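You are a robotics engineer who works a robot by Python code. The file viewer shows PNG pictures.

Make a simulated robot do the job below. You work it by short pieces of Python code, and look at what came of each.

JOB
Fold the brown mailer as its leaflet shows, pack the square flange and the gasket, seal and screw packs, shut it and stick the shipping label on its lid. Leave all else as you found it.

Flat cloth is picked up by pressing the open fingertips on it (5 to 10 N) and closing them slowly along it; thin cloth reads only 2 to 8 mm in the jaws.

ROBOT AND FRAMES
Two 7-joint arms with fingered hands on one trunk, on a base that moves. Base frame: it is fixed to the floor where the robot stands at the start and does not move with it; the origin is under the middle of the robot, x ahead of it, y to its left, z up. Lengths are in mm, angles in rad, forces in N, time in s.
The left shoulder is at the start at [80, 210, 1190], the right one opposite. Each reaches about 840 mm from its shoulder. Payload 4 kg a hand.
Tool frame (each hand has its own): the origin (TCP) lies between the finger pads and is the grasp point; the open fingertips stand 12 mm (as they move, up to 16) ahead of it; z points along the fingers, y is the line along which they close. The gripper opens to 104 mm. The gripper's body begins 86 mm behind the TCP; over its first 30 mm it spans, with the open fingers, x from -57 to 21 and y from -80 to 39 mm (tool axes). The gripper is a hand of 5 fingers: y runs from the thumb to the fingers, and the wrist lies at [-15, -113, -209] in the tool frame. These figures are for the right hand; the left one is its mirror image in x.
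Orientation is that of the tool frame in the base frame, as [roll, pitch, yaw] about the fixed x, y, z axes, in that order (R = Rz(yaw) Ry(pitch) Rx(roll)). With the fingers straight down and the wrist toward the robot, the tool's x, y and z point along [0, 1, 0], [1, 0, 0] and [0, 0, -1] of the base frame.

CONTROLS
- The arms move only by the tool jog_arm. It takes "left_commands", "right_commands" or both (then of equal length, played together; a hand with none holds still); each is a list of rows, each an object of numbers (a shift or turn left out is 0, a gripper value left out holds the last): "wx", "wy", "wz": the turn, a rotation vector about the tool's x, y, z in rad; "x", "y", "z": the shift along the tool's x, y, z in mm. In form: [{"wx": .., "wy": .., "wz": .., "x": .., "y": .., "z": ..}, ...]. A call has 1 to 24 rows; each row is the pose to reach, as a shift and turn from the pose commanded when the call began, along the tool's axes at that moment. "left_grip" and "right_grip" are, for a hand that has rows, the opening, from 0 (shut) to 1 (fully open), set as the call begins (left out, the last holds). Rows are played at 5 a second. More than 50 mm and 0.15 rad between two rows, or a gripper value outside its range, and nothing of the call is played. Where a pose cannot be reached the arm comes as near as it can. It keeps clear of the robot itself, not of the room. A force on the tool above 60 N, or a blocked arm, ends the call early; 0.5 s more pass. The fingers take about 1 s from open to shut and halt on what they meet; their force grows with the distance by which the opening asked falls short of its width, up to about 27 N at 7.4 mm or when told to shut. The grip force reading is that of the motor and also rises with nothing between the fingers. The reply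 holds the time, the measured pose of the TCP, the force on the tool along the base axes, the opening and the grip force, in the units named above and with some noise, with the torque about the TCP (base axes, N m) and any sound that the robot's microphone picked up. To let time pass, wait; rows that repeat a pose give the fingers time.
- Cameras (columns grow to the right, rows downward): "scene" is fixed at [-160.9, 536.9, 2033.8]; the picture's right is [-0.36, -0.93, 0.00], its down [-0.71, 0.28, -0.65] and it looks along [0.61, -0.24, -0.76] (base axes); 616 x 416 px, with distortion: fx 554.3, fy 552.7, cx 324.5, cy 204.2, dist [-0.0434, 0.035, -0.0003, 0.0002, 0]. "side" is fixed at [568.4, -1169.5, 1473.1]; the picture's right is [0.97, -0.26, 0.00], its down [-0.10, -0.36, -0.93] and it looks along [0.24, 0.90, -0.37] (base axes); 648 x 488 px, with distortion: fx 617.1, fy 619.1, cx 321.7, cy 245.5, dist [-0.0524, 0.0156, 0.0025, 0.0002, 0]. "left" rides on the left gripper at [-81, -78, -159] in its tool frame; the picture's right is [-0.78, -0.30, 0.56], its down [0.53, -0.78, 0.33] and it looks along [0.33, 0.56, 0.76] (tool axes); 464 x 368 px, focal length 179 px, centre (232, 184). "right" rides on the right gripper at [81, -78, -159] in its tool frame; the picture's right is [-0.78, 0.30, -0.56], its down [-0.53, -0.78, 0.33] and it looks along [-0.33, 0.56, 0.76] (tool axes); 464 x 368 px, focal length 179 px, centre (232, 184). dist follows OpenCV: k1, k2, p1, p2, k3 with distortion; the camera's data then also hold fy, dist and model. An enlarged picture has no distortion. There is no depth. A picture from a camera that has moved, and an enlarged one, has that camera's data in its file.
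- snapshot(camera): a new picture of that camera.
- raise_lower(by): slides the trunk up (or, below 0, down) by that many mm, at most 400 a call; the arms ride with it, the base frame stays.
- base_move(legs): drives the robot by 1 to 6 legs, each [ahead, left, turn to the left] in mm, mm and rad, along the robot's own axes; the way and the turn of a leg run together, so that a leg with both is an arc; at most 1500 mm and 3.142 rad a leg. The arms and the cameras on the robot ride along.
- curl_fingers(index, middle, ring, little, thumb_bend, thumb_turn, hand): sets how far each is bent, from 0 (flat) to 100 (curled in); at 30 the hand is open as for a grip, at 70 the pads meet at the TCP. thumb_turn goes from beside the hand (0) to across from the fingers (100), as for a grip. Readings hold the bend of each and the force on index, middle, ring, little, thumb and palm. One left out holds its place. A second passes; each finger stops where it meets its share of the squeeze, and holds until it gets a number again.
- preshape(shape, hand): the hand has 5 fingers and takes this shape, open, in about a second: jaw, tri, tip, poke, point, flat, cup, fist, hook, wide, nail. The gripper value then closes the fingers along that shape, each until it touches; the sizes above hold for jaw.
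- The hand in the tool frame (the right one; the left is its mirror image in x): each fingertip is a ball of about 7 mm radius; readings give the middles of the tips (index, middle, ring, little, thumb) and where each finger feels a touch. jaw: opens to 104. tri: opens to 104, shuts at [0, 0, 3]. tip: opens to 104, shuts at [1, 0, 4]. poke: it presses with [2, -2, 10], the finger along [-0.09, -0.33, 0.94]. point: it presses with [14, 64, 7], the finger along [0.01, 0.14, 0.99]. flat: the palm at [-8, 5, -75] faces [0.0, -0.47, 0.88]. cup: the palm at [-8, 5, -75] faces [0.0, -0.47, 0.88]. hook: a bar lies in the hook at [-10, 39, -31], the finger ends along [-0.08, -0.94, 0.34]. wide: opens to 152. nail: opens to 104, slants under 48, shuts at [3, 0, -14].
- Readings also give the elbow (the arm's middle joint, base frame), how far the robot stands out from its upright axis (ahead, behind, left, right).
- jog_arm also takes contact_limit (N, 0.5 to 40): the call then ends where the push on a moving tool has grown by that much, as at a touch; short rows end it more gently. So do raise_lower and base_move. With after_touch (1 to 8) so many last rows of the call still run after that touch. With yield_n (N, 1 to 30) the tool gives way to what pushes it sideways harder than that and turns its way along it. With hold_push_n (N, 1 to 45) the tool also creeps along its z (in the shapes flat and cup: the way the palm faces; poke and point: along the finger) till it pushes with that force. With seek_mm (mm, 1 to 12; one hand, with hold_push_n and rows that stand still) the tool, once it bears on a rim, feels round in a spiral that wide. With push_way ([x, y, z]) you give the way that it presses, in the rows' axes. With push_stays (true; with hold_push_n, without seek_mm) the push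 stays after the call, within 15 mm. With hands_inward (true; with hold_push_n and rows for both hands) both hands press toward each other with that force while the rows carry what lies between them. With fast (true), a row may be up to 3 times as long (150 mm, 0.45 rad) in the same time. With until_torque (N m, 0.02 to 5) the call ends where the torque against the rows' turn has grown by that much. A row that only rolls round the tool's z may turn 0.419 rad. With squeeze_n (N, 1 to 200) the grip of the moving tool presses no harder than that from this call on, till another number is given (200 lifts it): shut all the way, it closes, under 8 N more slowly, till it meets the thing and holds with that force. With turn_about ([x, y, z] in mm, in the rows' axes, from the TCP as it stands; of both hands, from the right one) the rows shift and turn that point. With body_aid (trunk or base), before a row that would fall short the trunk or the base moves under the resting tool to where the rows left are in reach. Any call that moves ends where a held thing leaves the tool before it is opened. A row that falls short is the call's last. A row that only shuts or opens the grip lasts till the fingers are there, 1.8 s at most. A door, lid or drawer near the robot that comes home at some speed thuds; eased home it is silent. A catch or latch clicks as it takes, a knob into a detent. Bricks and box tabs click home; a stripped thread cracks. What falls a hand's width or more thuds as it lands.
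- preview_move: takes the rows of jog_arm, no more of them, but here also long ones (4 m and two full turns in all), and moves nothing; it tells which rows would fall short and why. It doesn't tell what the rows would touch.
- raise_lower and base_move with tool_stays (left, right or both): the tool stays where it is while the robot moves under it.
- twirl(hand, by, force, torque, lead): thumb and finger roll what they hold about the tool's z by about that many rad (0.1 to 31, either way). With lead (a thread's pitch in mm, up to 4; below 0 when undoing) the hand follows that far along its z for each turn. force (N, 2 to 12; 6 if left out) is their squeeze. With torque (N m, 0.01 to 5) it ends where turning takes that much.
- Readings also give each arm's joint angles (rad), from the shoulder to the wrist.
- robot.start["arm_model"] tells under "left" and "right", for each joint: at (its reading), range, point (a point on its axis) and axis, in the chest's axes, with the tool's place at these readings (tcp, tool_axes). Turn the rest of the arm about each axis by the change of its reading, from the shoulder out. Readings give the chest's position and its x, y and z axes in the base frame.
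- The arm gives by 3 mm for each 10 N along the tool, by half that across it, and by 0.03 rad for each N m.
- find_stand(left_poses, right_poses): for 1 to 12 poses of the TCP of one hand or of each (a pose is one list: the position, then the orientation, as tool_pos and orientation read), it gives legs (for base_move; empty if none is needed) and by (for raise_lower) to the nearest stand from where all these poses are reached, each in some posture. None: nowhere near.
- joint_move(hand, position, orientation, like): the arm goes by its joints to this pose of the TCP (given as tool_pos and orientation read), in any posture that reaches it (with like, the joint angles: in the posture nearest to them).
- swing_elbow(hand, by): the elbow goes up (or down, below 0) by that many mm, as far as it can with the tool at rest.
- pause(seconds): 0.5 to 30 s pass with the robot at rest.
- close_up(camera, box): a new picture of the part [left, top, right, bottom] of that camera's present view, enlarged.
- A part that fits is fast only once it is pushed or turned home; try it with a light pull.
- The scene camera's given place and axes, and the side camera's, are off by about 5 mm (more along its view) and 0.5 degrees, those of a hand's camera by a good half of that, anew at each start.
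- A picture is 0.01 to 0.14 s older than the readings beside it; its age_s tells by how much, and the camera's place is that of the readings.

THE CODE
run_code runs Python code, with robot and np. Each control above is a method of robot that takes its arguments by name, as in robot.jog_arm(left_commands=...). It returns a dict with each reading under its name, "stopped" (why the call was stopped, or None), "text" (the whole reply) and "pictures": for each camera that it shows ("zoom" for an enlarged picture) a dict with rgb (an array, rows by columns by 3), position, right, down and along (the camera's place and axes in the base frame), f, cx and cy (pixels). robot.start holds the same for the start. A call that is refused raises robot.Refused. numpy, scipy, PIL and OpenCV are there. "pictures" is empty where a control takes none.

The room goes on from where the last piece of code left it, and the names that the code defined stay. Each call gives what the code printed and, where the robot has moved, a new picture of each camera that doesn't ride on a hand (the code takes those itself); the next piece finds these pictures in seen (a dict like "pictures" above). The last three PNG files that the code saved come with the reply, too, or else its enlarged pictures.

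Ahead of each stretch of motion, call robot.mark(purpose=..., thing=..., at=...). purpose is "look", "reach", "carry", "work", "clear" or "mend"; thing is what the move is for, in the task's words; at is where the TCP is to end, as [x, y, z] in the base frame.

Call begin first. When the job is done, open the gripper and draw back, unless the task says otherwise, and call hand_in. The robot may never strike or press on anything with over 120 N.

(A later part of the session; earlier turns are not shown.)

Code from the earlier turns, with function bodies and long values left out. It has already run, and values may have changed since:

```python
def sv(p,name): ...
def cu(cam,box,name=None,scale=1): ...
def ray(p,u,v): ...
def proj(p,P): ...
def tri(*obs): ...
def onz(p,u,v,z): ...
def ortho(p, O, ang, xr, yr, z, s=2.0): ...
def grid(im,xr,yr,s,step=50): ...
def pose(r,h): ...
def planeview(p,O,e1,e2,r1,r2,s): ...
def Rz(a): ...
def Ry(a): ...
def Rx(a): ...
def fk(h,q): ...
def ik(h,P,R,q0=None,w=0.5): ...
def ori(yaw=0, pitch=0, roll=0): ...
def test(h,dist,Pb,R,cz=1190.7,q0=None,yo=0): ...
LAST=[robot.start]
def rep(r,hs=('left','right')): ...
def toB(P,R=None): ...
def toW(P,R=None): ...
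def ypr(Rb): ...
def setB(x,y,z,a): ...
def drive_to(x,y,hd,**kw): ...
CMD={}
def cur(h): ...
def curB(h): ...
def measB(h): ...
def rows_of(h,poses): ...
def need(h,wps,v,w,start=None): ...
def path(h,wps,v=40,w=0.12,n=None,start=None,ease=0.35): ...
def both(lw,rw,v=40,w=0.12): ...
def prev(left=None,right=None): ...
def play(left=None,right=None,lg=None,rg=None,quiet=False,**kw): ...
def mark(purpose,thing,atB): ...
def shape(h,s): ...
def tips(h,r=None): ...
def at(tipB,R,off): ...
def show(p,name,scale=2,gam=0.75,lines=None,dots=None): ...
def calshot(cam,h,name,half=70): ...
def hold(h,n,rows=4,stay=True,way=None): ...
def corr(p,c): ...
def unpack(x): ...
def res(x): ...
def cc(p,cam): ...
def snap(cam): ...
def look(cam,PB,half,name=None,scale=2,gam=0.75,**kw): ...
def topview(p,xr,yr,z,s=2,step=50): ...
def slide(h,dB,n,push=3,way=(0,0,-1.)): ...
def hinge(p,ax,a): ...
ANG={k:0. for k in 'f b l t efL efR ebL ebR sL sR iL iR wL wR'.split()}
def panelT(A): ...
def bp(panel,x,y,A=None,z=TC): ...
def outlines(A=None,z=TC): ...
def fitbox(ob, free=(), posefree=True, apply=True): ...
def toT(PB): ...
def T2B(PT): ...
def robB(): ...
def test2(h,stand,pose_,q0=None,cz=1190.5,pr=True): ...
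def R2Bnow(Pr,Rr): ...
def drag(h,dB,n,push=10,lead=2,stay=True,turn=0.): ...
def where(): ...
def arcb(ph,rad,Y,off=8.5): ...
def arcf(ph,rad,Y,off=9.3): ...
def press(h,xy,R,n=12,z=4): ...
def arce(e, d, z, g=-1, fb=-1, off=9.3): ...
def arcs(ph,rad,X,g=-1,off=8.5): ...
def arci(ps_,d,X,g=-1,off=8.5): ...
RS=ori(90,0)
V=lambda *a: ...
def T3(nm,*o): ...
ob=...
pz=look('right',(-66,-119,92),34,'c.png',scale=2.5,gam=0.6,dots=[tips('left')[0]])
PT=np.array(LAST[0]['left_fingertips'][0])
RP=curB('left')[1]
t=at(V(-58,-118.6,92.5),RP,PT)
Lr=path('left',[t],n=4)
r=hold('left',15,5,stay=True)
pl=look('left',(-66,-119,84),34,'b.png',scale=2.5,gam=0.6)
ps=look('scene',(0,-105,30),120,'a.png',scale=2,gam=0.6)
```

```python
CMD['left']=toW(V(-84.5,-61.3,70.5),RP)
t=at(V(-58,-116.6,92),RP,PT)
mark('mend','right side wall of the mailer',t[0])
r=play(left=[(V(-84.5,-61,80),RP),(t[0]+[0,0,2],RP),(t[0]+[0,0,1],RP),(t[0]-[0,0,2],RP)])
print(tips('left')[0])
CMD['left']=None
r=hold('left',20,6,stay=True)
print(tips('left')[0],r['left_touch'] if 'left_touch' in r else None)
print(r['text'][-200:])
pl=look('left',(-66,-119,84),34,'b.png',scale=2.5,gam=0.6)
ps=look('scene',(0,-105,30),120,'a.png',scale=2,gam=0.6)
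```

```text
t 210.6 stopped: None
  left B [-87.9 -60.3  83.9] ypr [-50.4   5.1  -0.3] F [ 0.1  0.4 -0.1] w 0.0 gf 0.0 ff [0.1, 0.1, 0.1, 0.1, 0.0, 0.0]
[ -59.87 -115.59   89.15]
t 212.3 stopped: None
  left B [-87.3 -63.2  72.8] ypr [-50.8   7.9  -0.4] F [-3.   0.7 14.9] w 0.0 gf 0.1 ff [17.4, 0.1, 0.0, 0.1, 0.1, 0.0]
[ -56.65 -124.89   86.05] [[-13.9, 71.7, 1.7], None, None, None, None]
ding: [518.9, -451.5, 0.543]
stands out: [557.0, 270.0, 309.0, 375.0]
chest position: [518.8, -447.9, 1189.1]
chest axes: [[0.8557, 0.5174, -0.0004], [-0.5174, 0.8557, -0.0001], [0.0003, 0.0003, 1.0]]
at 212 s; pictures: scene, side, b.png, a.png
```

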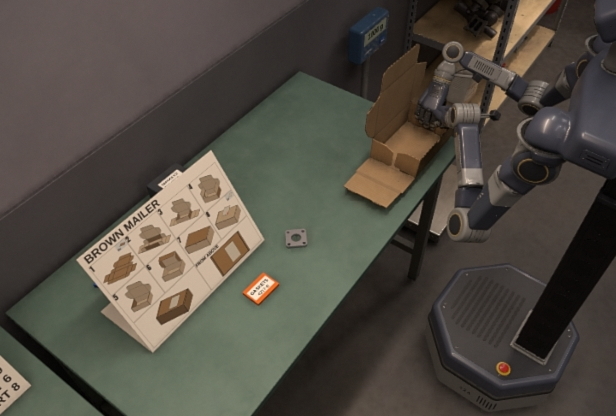

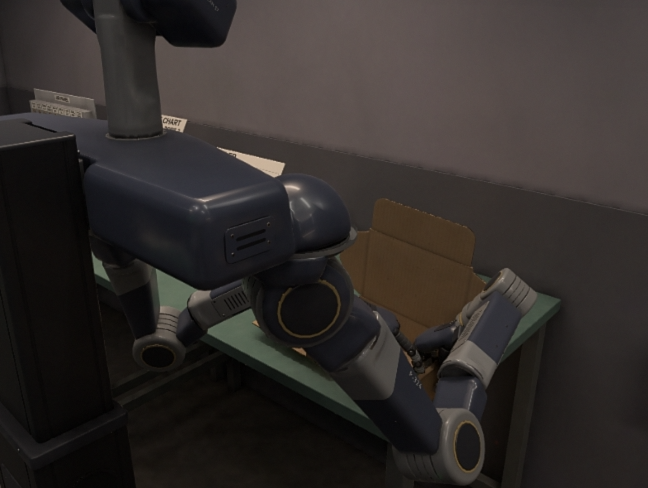

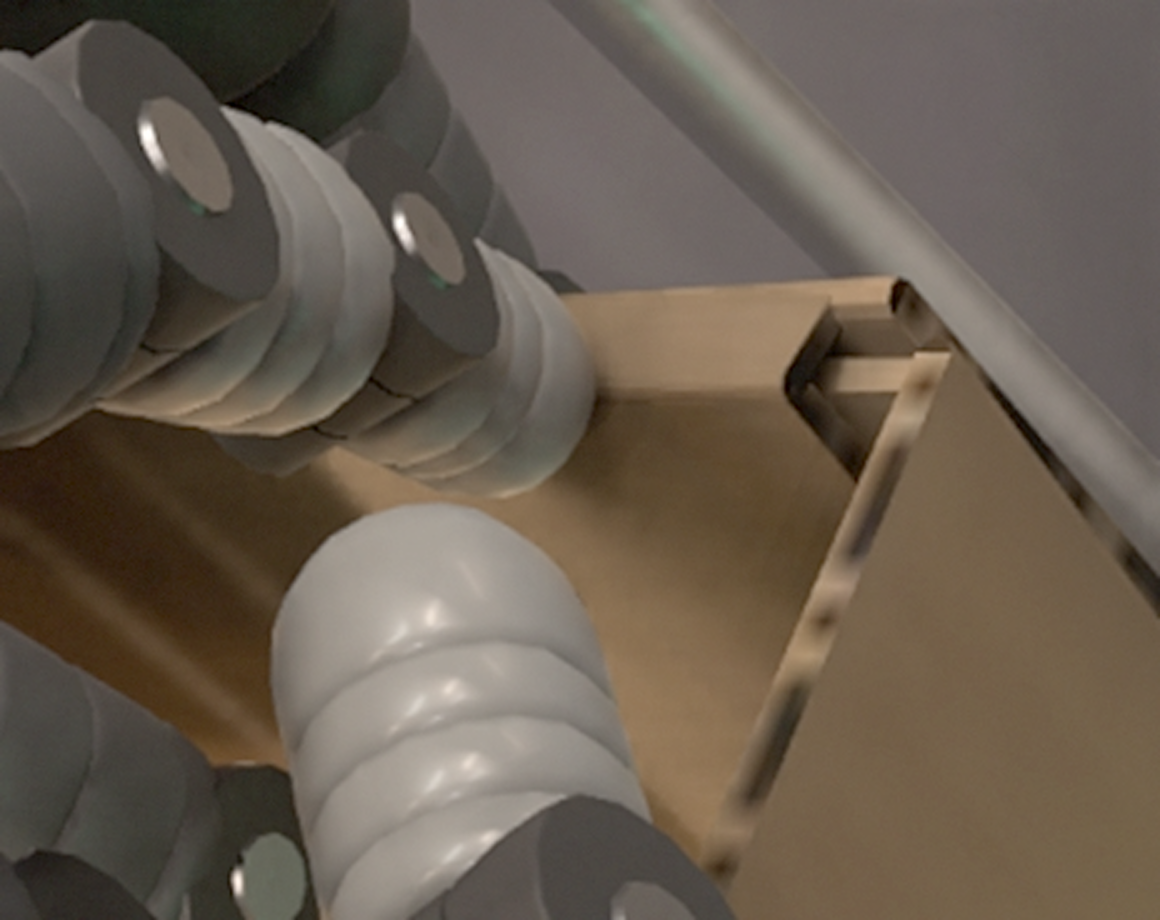

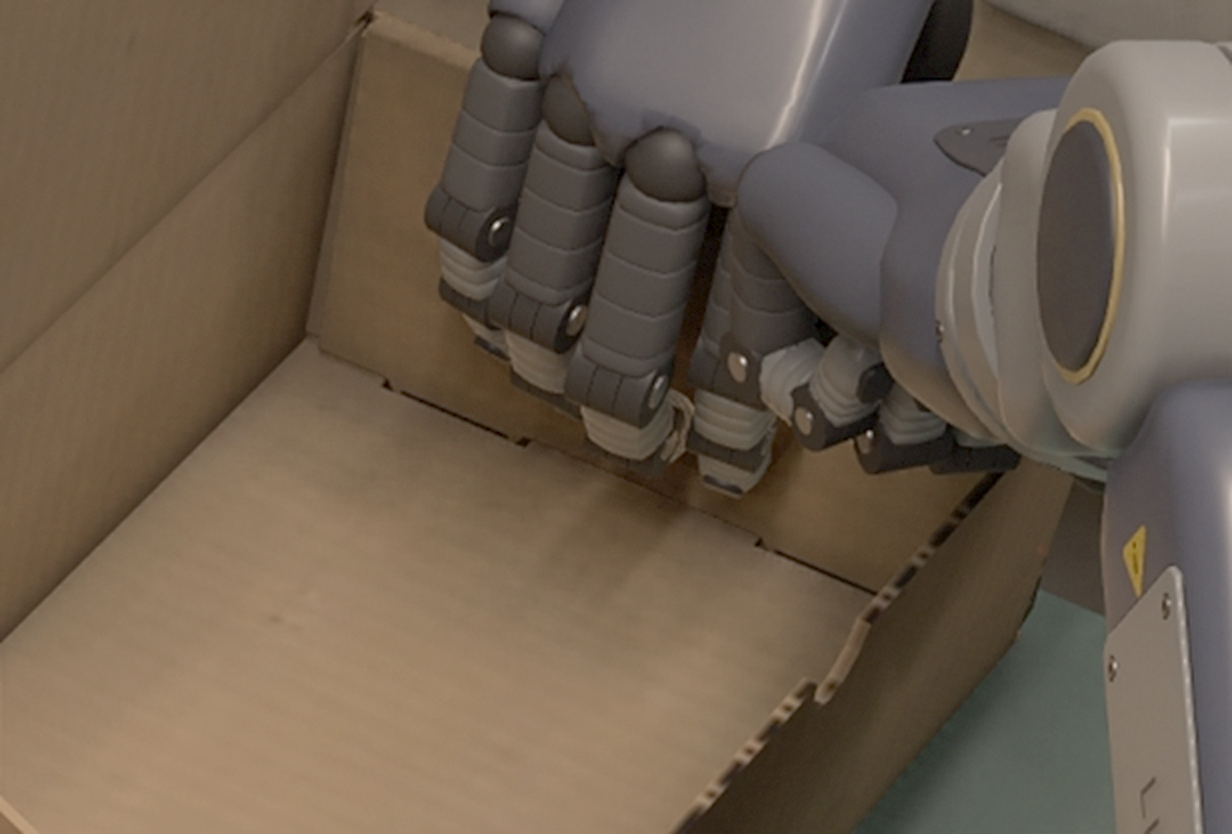

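```python
ps=look('scene',(20,-119,5),40,'a.png',scale=2,gam=0.55)
pz=look('right',(-66,-126,84),30,'c.png',scale=2.5,gam=0.6)
print(r['text'])
```

```text
time_s: 212.3
left_tool_pos: [910.4, -304.7, 872.8]
left_orientation: [3.004, 0.007, 1.28]
left_force: [-2.9, -1.1, 14.9]
left_mean force: [-2.87, -0.09, 10.4]
left_still pressing with: 20
left_torque: [-0.55, -1.02, -0.23]
left_grip_width: 0.0
left_grip_force: 0.1
left_shape: point
left_bend: [25.0, 100.0, 100.0, 100.0, 98.0, 87.0]
left_finger forces: [17.4, 0.1, 0.0, 0.1, 0.1, 0.0]
left_fingertips: [[-15.3, 68.4, -3.8], [10.3, -7.4, -57.3], [24.1, -9.2, -63.2], [37.1, -9.6, -67.8], [-18.3, 30.7, -26.9]]
left_touch: [[-13.9, 71.7, 1.7], -, -, -, -]
left_joint angles: [0.152, 0.368, -0.925, 1.862, 0.286, -1.283, 0.066]
left_elbow: [539.5, -155.0, 906.0]
right_tool_pos: [1004.4, -313.7, 829.7]
right_orientation: [3.14, -0.001, -2.505]
right_force: [1.4, 0.1, 3.0]
right_mean force: [0.85, 0.74, 3.91]
right_torque: [0.01, -0.03, 0.02]
right_grip_width: 9.6
right_grip_force: 5.7
right_shape: jaw
right_bend: [69.0, 69.0, 70.0, 66.0, 64.0, 100.0]
right_finger forces: [2.7, 0.7, 0.8, 0.0, 4.1, 0.0]
right_fingertips: [[5.6, 9.1, 3.7], [-10.2, 8.8, 3.7], [-27.2, 7.2, 1.1], [-41.9, 16.2, -13.4], [0.7, -12.8, 2.2]]
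right_touch: [[6.1, 3.5, 4.7], [-10.0, 2.7, 3.6], [-26.9, 2.0, 1.3], -, [-0.2, -6.9, 0.6]]
right_joint angles: [0.515, 0.696, -0.717, 1.278, 1.098, -1.703, -1.346]
right_elbow: [873.8, -593.5, 952.9]
left joints allow a turn about the tool's z of: [3.316, -1.396]
trunk travel left (down, up): [-565.0, 275.0]
robot x, y, heading: [518.9, -451.5, 0.543]
stands out: [557.0, 270.0, 309.0, 375.0]
chest position: [518.8, -447.9, 1189.1]
chest axes: [[0.8557, 0.5174, -0.0004], [-0.5174, 0.8557, -0.0001], [0.0003, 0.0003, 1.0]]
at 212 s; pictures: a.png, c.png
```

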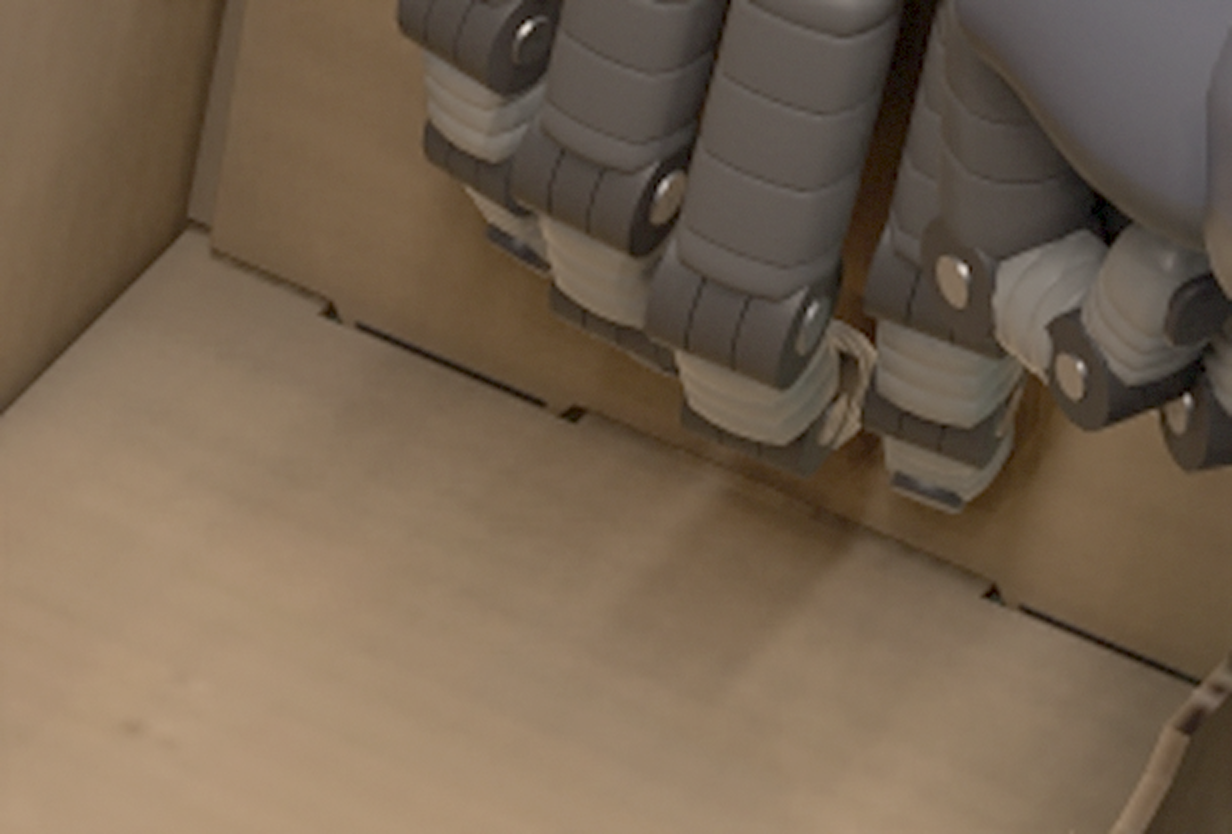

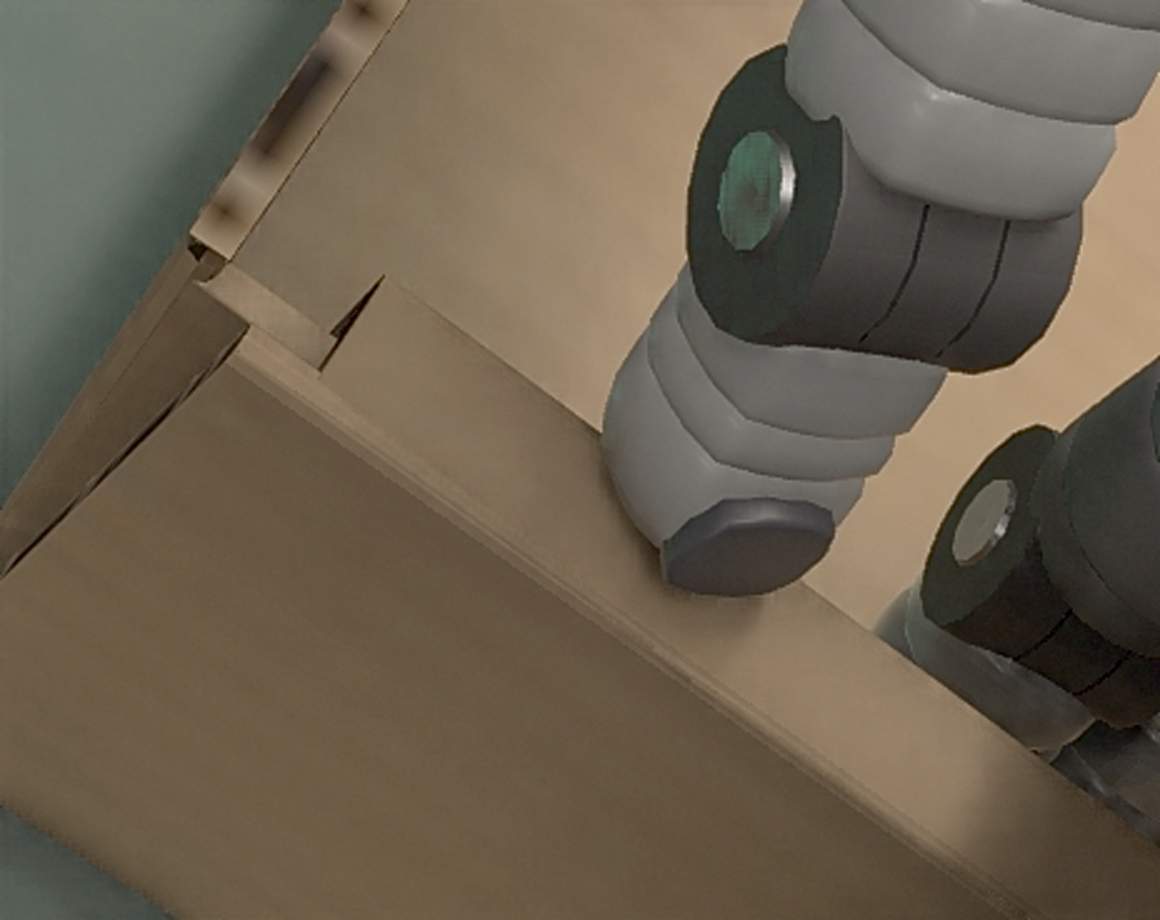

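```python
mark('work','right side wall of the mailer',measB('left')[0]+[0,6,-3])
r=drag('left',(0,6,0),5,push=25,lead=0,stay=True)
print(tips('left')[0],r.get('left_touch'))
print([l for l in r['text'].split('\n') if not l.startswith(('left','right'))])
ps=look('scene',(20,-119,5),40,'a.png',scale=2,gam=0.55)
pl=look('left',(-66,-119,84),34,'b.png',scale=2.5,gam=0.6)
```

```text
t 214.0 stopped: None
  left B [-87.8 -55.8  70.5] ypr [-50.9   9.5  -0.5] F [-5.1  2.  24.1] w 0.0 gf 0.1 ff [26.7, 0.1, 0.0, 0.1, 0.0, 0.0]
  right B [ -15.  -121.3   29.1] ypr [92.4  0.1  0.1] F [2.5 1.8 2.1] w 7.7 gf 5.8 ff [3.6, 1.2, 1.5, 0.1, 4.9, 0.0]
[ -58.32 -115.29   81.71] [[-13.0, 71.2, 3.1], None, None, None, None]
['time_s: 214.0', 'trunk travel left (down, up): [-565.0, 275.0]', 'robot x, y, heading: [518.8, -451.4, 0.543]', 'stands out: [557.0, 270.0, 310.0, 374.0]', 'chest position: [516.9, -448.6, 1189.8]', 'chest axes: [[0.8557, 0.5175, 0.0003], [-0.5175, 0.8557, -0.0006], [-0.0006, 0.0004, 1.0]]']
at 214 s; pictures: scene, side, a.png, b.png
```

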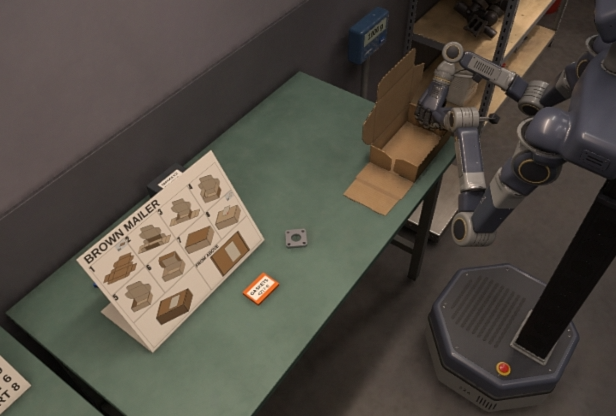

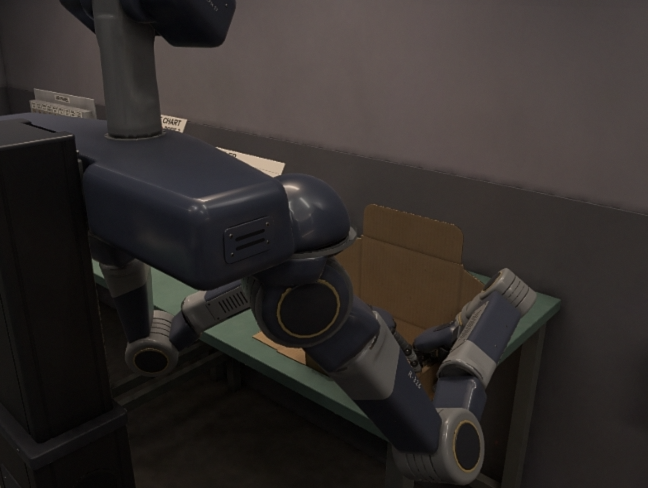

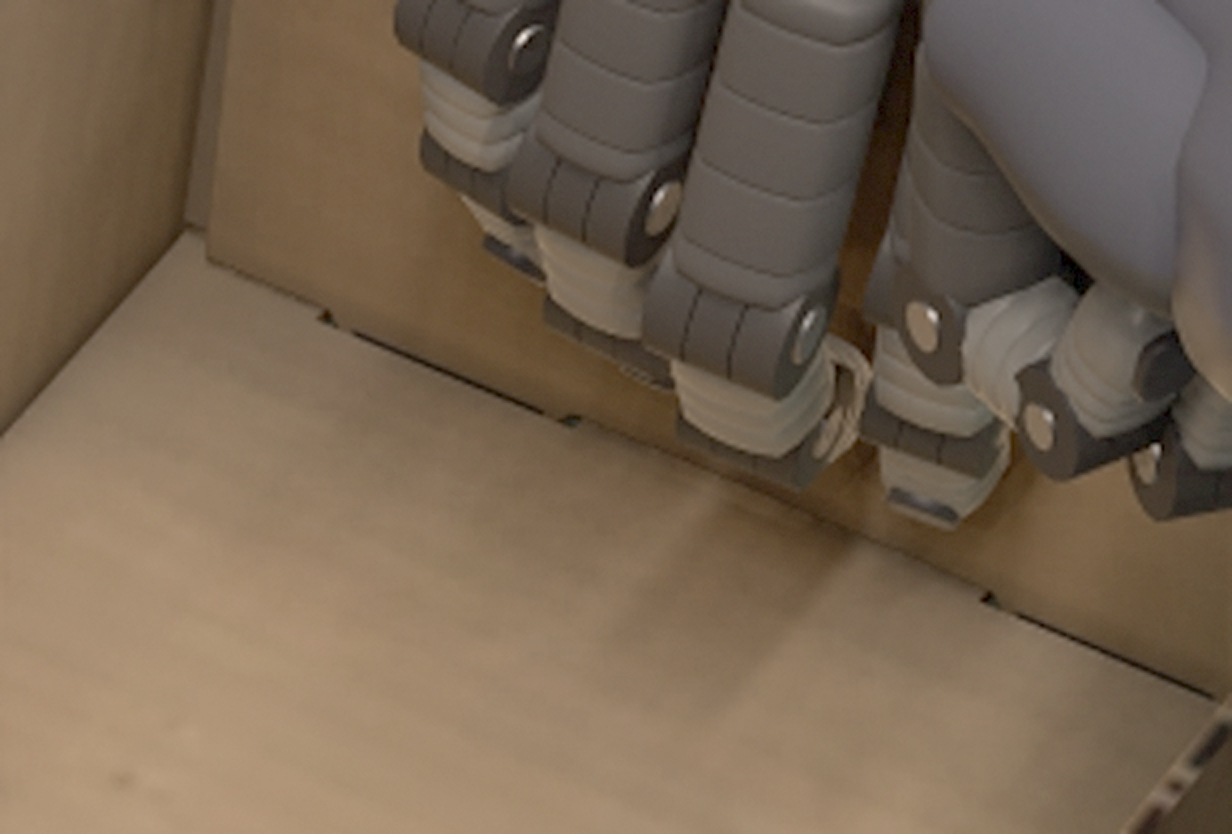

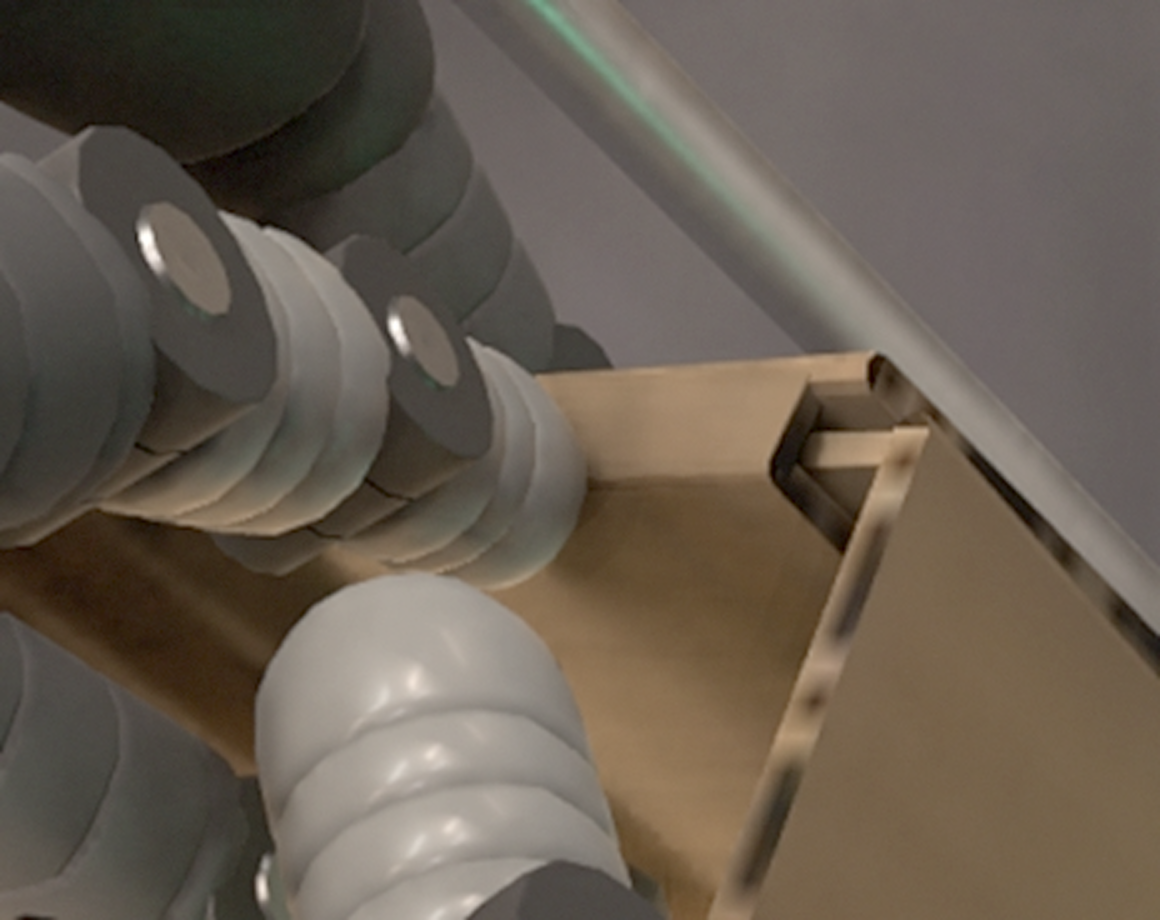

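```python
P,R=measB('left')
CMD['left']=toW(P+V(3,-1,-13),RP)
mark('clear','right side wall of the mailer',P+[0,10,35])
r=play(left=path('left',[(P+V(2,0,8),RP),(P+V(-3,10,35),RP)],n=4))
print(tips('left')[0]);rep(r,['right'])
print([l for l in r['text'].split('\n') if not l.startswith(('left','right'))])
ps=look('scene',(20,-119,5),40,'a.png',scale=2,gam=0.55)
pl=look('left',(-66,-119,84),34,'b.png',scale=2.5,gam=0.6)
```

```text
t 215.7 stopped: None
  left B [-96.5 -42.9 103.6] ypr [-50.2   5.2  -0.2] F [-0.1 -0.2  0.1] w 96.0 gf 0.0 ff [0.1, 0.0, 0.0, 0.0, 0.1, 0.0]
[-68.37 -98.94 108.65]
t 215.7 stopped: None
  right B [ -14.3 -121.8   29.4] ypr [92.4  0.3  0.2] F [0.  0.7 2.3] w 7.8 gf 6.1 ff [3.3, 1.2, 1.5, 0.0, 5.2, 0.0]
['time_s: 215.7', 'trunk travel left (down, up): [-565.0, 275.0]', 'robot x, y, heading: [518.8, -451.4, 0.543]', 'stands out: [559.0, 270.0, 311.0, 375.0]', 'chest position: [520.6, -447.7, 1189.5]', 'chest axes: [[0.8557, 0.5175, -0.0023], [-0.5175, 0.8557, 0.0003], [0.0021, 0.001, 1.0]]']
at 216 s; pictures: scene, side, a.png, b.png
```

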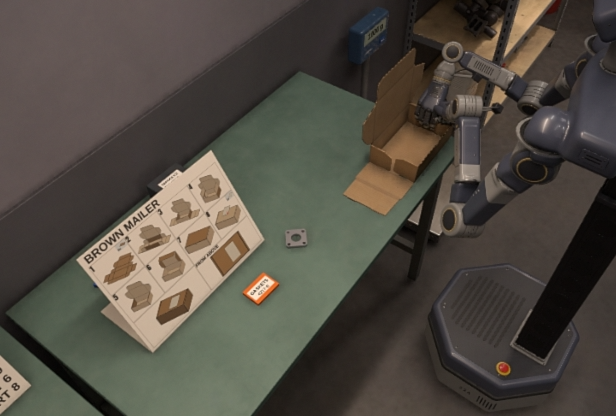

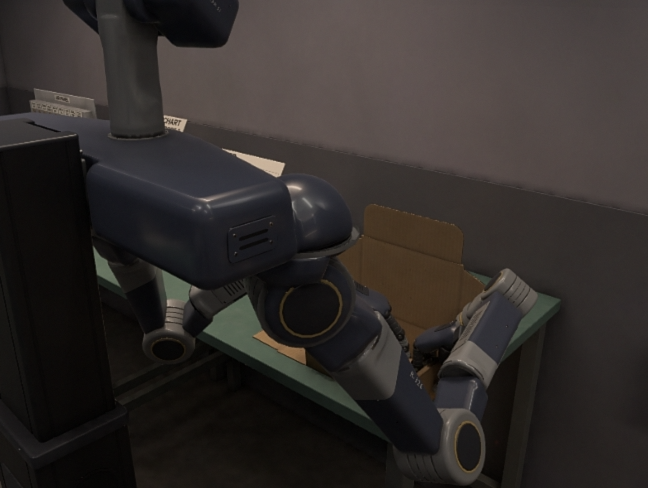

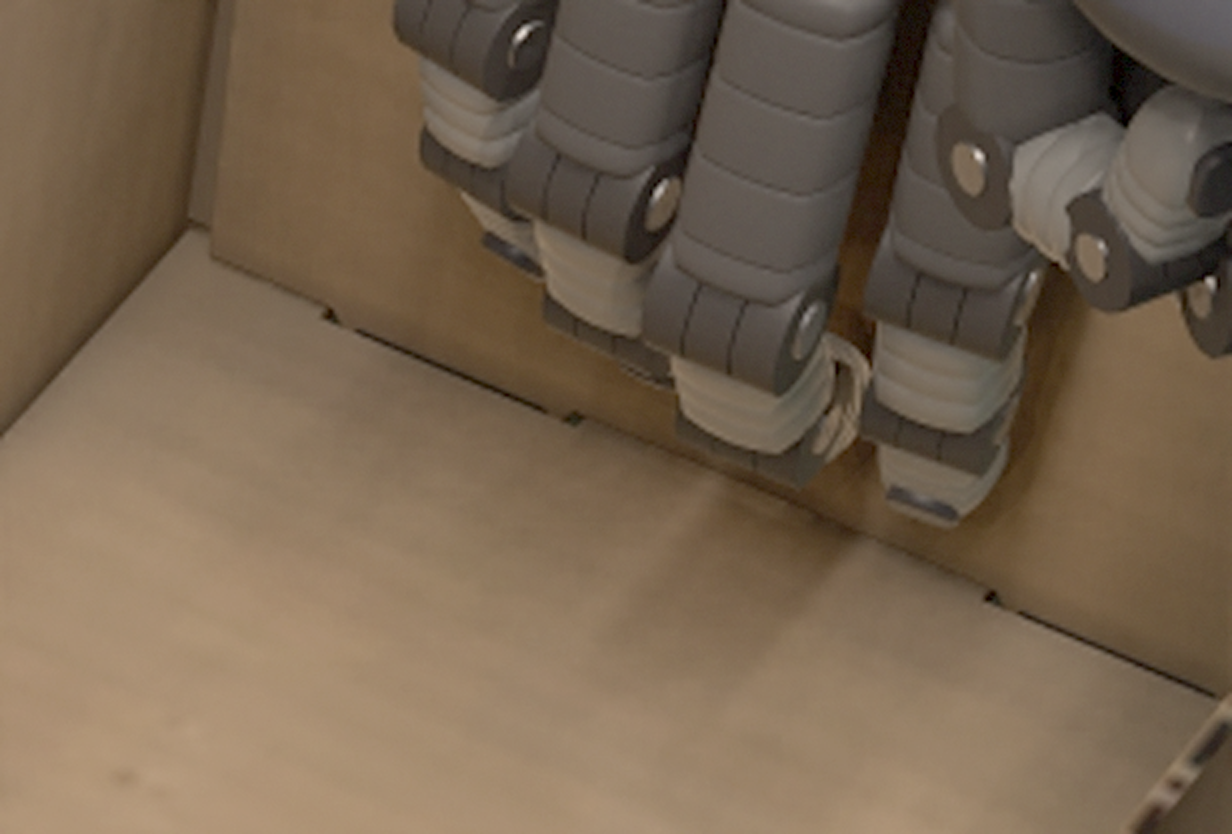

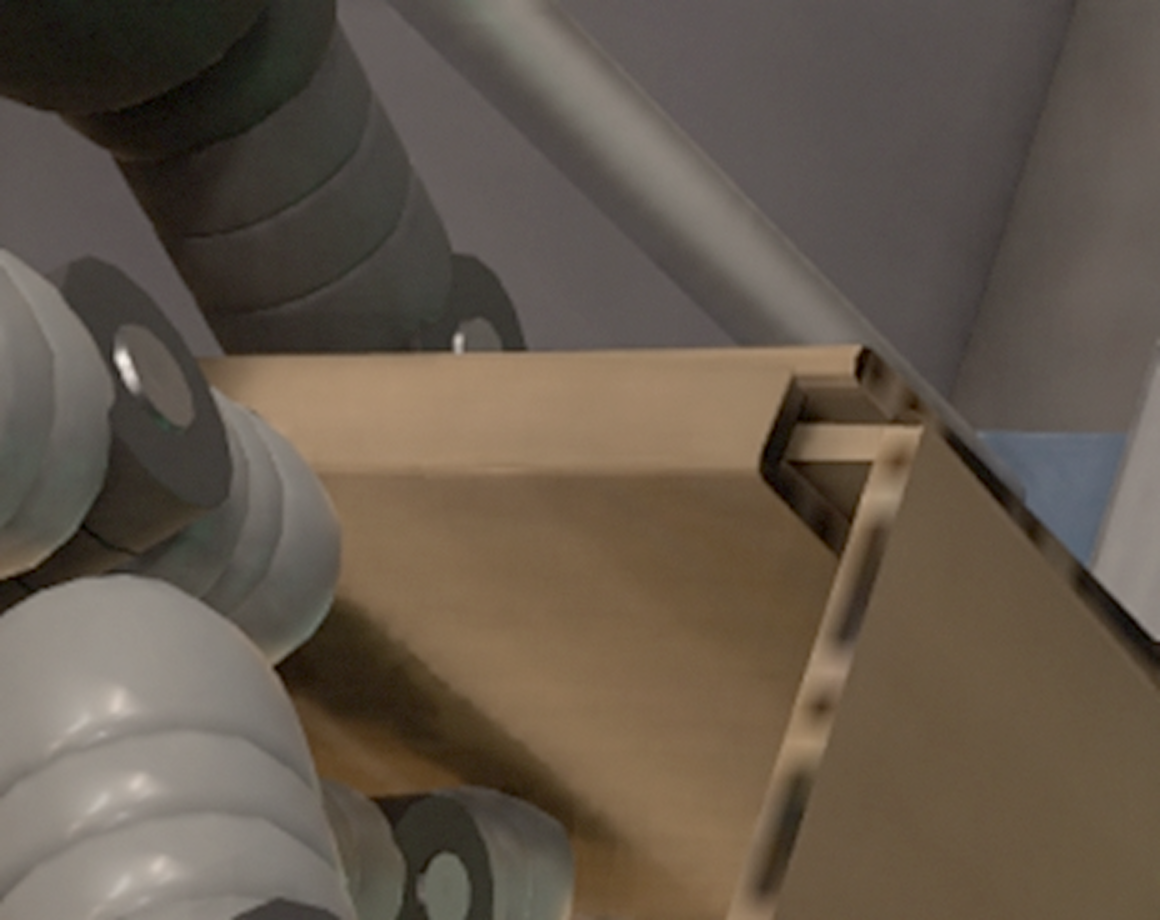

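```python
CMD['left']=None
mark('reach','left side wall of the mailer',(-20,385,12))
r=play(left=path('left',[(V(-85,40,130),ori(-58,5)),(V(-45,230,125),ori(-72,3))],v=44))
shape('left','wide')
print(LAST[0]['left_fingertips'],LAST[0]['left_bend'])
ps=look('scene',(0,40,40),270,'a.png',scale=2,lines=outlines(ANG))
pl=snap('left');show(pl,'b.png',scale=3,lines=outlines(ANG))
```

```text
t 217.8 stopped: None
  left B [-42.9 231.  124.5] ypr [-72.1   3.5   0. ] F [-0.4 -0.4  0.1] w 0.0 gf 0.1 ff [0.0, 0.0, 0.0, 0.0, 0.0, 0.0]
left wide [[-6.7, 82.7, -13.8], [10.9, 79.3, -10.7], [27.6, 78.4, -14.7], [47.0, 67.7, -28.4], [-1.5, -79.2, -12.5]] [14.0, 18.0, 16.0, 15.0, 0.0, 82.0] 127.0
[[-6.7, 82.7, -13.8], [10.9, 79.3, -10.7], [27.6, 78.4, -14.7], [47.0, 67.7, -28.4], [-1.5, -79.2, -12.5]] [14.0, 18.0, 16.0, 15.0, 0.0, 82.0]
at 219 s; pictures: scene, side, a.png, b.png
```

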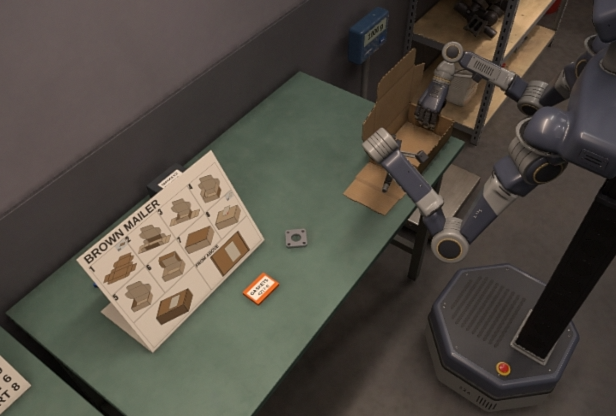

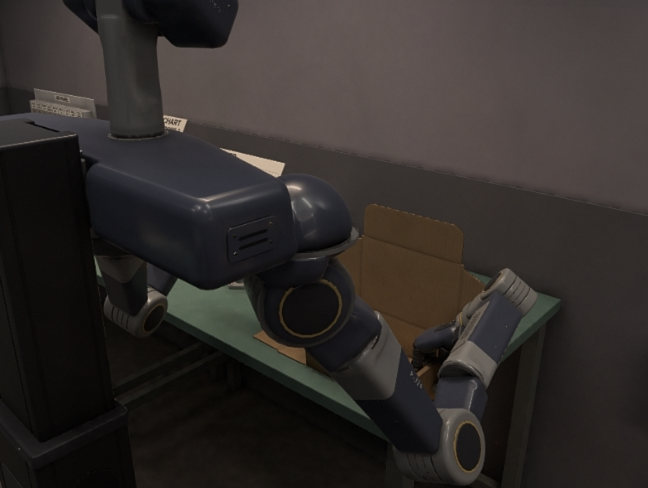

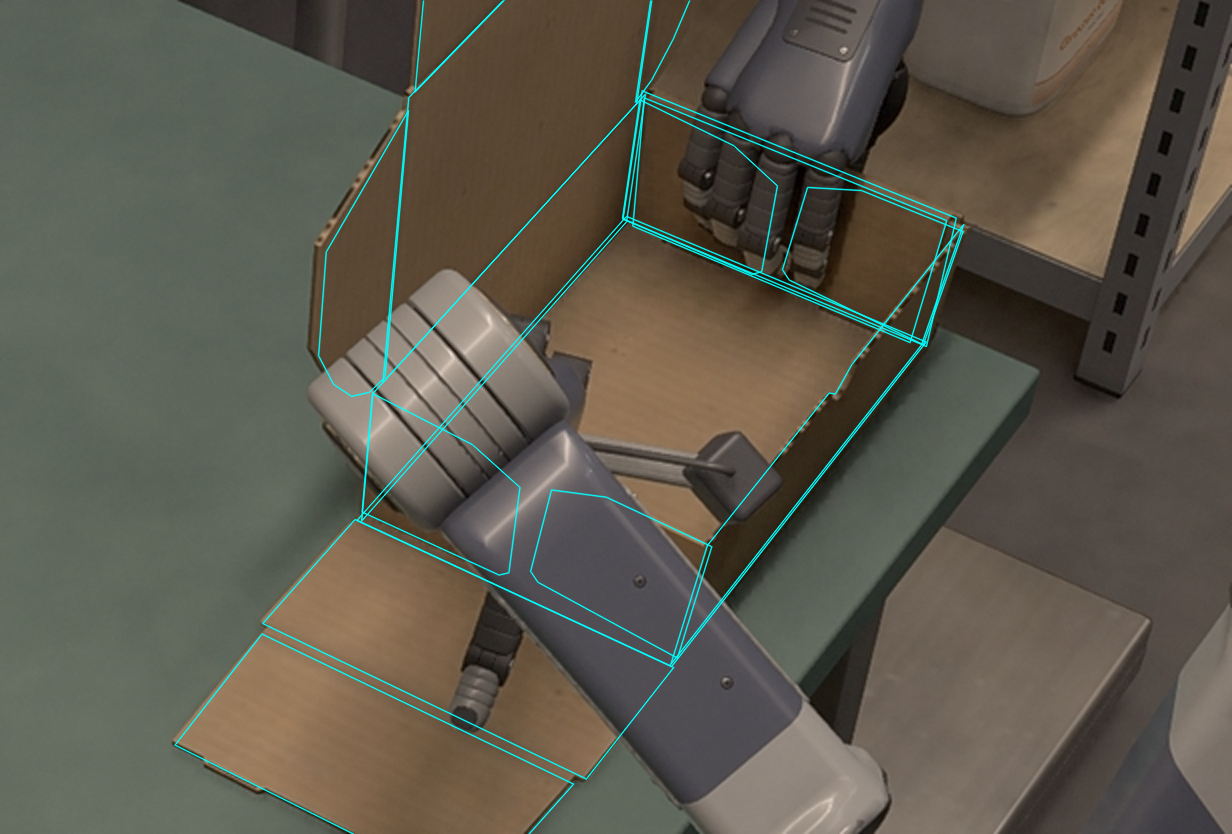

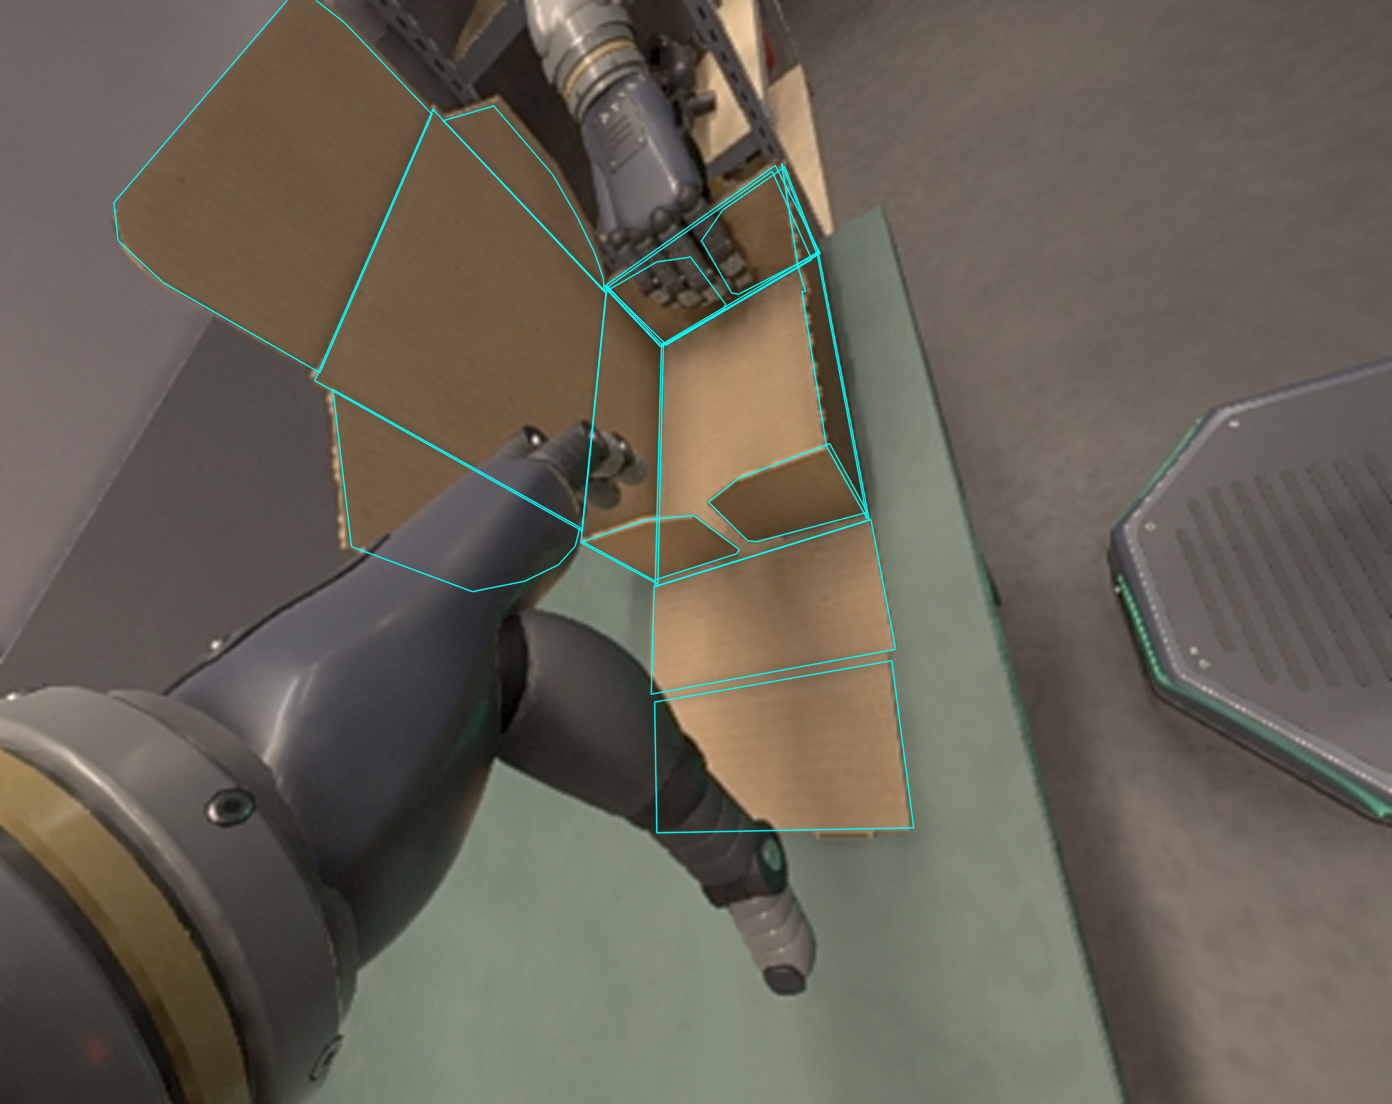

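```python
print([ (j['range']) for j in robot.start['arm_model']['right']['joints']] if 'joints' in robot.start['arm_model']['right'] else robot.start['arm_model']['right'])
st=(*robB()[0],robB()[1]);q0=np.array(LAST[0]['right_joint angles'])
for y,p in [(0,0),(0,-15),(10,-15),(10,0),(0,15),(0,30)]:
    ps_=(V(-80,-30,45),ori(y,p));print(y,p,end=' ');test2('right',st,ps_,q0)
    prev(right=[(V(-14,-121,110),RS),(V(-50,-75,120),ori(45,p/2)),(V(-80,-30,110),ori(y,p)),ps_])
```

```text
{'at': [-0.19408, 0.62029, 0.08988, 1.98374, -0.12322, -1.95337, 0.01885], 'range': [[-1.8675, 1.8675], [-1.15192, 2.16421], [-2.56563, 2.56563], [0.03491, 2.56563], [-2.86234, 2.86234], [-2.00713, 2.00713], [-3.00197, 3.00197]], 'point': [[77.4, -210.3, 70.2], [77.5, -210.3, 0.2], [129.0, -200.2, -72.9], [232.9, -178.0, -255.1], [265.2, -178.9, -162.6], [370.0, -175.4, 12.4], [412.3, -175.4, -43.3]], 'axis': [[0.0021, 0.0003, -1.0], [0.1928, -0.9812, 0.0001], [0.5721, 0.1123, -0.8124], [0.1204, -0.9914, -0.0522], [0.5135, 0.0172, 0.8579], [0.0151, -0.9998, 0.011], [0.6042, 0.0004, -0.7968]], 'slides': [False, False, False, False, False, False, False], 'tcp': [484.1, -160.3, -196.4], 'tool_axes': [[0.0, 1.0, 0.0005], [1.0, 0.0, 0.003], [0.003, 0.0005, -1.0]]}
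0 0 right [-80. -30.  45.] q [ 0.2   0.18 -0.85  1.96 -0.23 -1.54  0.57] err 0.0 0.000 elbow [-392. -203.   93.] wrist [-193.  -45.  254.]
preview: every row is in reach
right fingertips at the last pose, as now bent (base frame): [[901.0, -263.0, 841.0], [910.0, -276.0, 842.0], [919.0, -291.0, 845.0], [935.0, -298.0, 859.0], [888.0, -278.0, 844.0]]
0 -15 right [-80. -30.  45.] q [ 0.1   0.41 -0.73  1.8   0.07 -1.79  0.6 ] err 0.0 0.000 elbow [-325. -209.  110.] wrist [-135.  -45.  276.]
preview: every row is in reach
right fingertips at the last pose, as now bent (base frame): [[900.0, -264.0, 839.0], [909.0, -277.0, 840.0], [919.0, -291.0, 843.0], [937.0, -297.0, 854.0], [887.0, -279.0, 847.0]]
10 -15 right [-80. -30.  45.] q [ 0.14  0.41 -0.74  1.81  0.14 -1.75  0.42] err 0.0 0.000 elbow [-326. -212.  110.] wrist [-132.  -54.  276.]
preview: every row is in reach
right fingertips at the last pose, as now bent (base frame): [[898.0, -264.0, 839.0], [910.0, -275.0, 840.0], [921.0, -287.0, 843.0], [941.0, -289.0, 854.0], [889.0, -280.0, 847.0]]
10 0 right [-80. -30.  45.] q [ 0.26  0.15 -0.83  1.97 -0.11 -1.47  0.34] err 0.0 0.000 elbow [-401. -202.   92.] wrist [-189.  -64.  254.]
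preview: every row is in reach
right fingertips at the last pose, as now bent (base frame): [[899.0, -262.0, 841.0], [911.0, -274.0, 842.0], [922.0, -287.0, 845.0], [939.0, -291.0, 859.0], [889.0, -280.0, 844.0]]
0 15 right [-80. -30.  45.] q [ 0.42 -0.18 -0.99  2.02 -0.56 -1.1   0.49] err 0.0 0.000 elbow [-492. -164.   98.] wrist [-244.  -45.  218.]
preview: every row is in reach
right fingertips at the last pose, as now bent (base frame): [[902.0, -262.0, 844.0], [911.0, -276.0, 845.0], [919.0, -291.0, 847.0], [932.0, -300.0, 863.0], [888.0, -278.0, 841.0]]
0 30 right [-80. -30.  45.] q [ 1.09 -1.06 -0.85  1.98  0.53 -0.31 -1.41] err 0.0 0.000 elbow [-552.   59.  255.] wrist [-283.  -45.  169.]
preview: every row is in reach
right fingertips at the last pose, as now bent (base frame): [[902.0, -262.0, 846.0], [911.0, -276.0, 847.0], [919.0, -291.0, 849.0], [928.0, -303.0, 866.0], [890.0, -277.0, 839.0]]
at 219 s; pictures: scene, side
```

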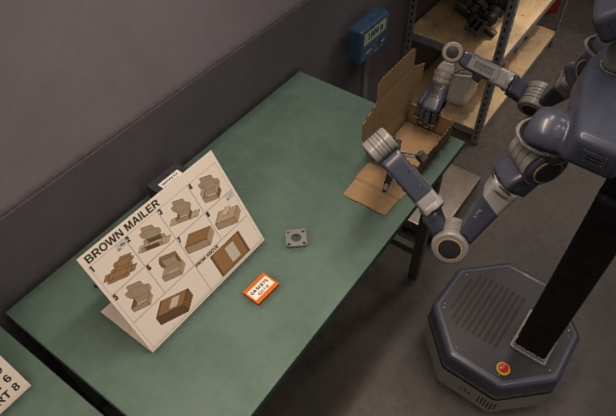

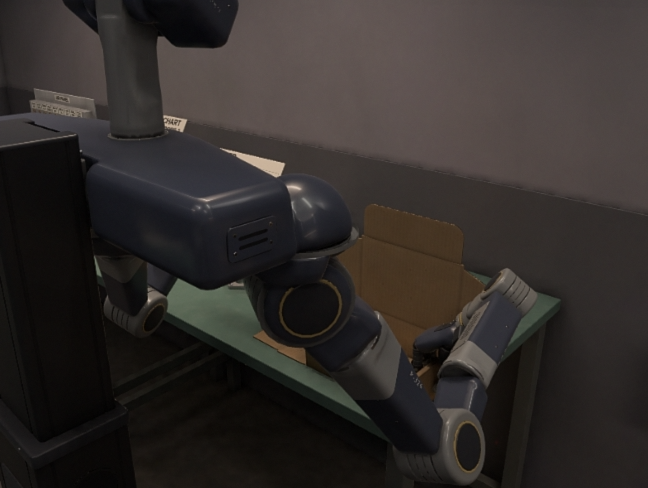

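```python
WT=V(-6.7,82.7,-13.8)
RW=ori(-88,0)
P0,R0=curB('right');print(P0,ypr(R0))
def rock(th,dz=-4.5,dy=0):
    c=V(0,-126.3,0);M=Rx(np.radians(th));Pm=P0+[0,0,2.4]
    return (c+M@(Pm-c)+[0,dy,-2.4+dz],M@R0)
lw=[at(V(-28,285,85),ori(-84,1),WT),at(V(-24,308,40),RW,WT),at(V(-24,306,15),RW,WT)]
mark('reach','left side wall of the mailer',lw[-1][0])
L=path('left',lw,v=30)
n=len(L);print(n)
Rr=[rock(0,-2),rock(0,-4.5),rock(0,-4.5)]+[rock(7*k,-4.5,-1.5*min(1,2*k)) for k in (lambda u:3*u*u-2*u**3)(np.arange(1,n-2)/(n-3))]
r=play(left=L,right=Rr,rg=0,squeeze_n=20)
print(tips('left'),r['left_fingertips'])
ps=look('scene',(0,100,40),290,'a.png',scale=2,lines=outlines(ANG))
pl=snap('left');show(pl,'b.png',scale=3,lines=outlines(ANG))
pd=look('side',(0,280,30),130,'c.png',scale=2)
```

```text
[ -14.19 -123.06   27.  ] [92.22 -0.    0.  ]
9
t 221.8 stopped: None
  left B [-17.2 387.7   4.4] ypr [-88.1   0.1   0. ] F [ 0.4 -0.7 -0.8] w 151.6 gf 0.0 ff [0.0, 0.0, 0.0, 0.0, 0.1, 0.0]
  right B [ -14.1 -126.6   27.9] ypr [92.8  7.4 -0.2] F [-0.1  1.8  8.1] w 7.2 gf 20.1 ff [11.7, 5.8, 3.3, 0.0, 18.4, 0.0]
[[-20.49 305.14  18.53]
 [ -3.51 305.91  17.93]
 [ 12.24 304.74  21.13]
 [ 31.44 311.02  42.12]
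 [-19.43 470.37  20.17]] [[-6.1, 82.4, -14.0], [10.9, 82.2, -13.4], [26.6, 83.9, -16.6], [46.0, 78.3, -37.6], [0.5, -82.7, -15.9]]
at 222 s; pictures: scene, side, a.png, b.png, c.png
```

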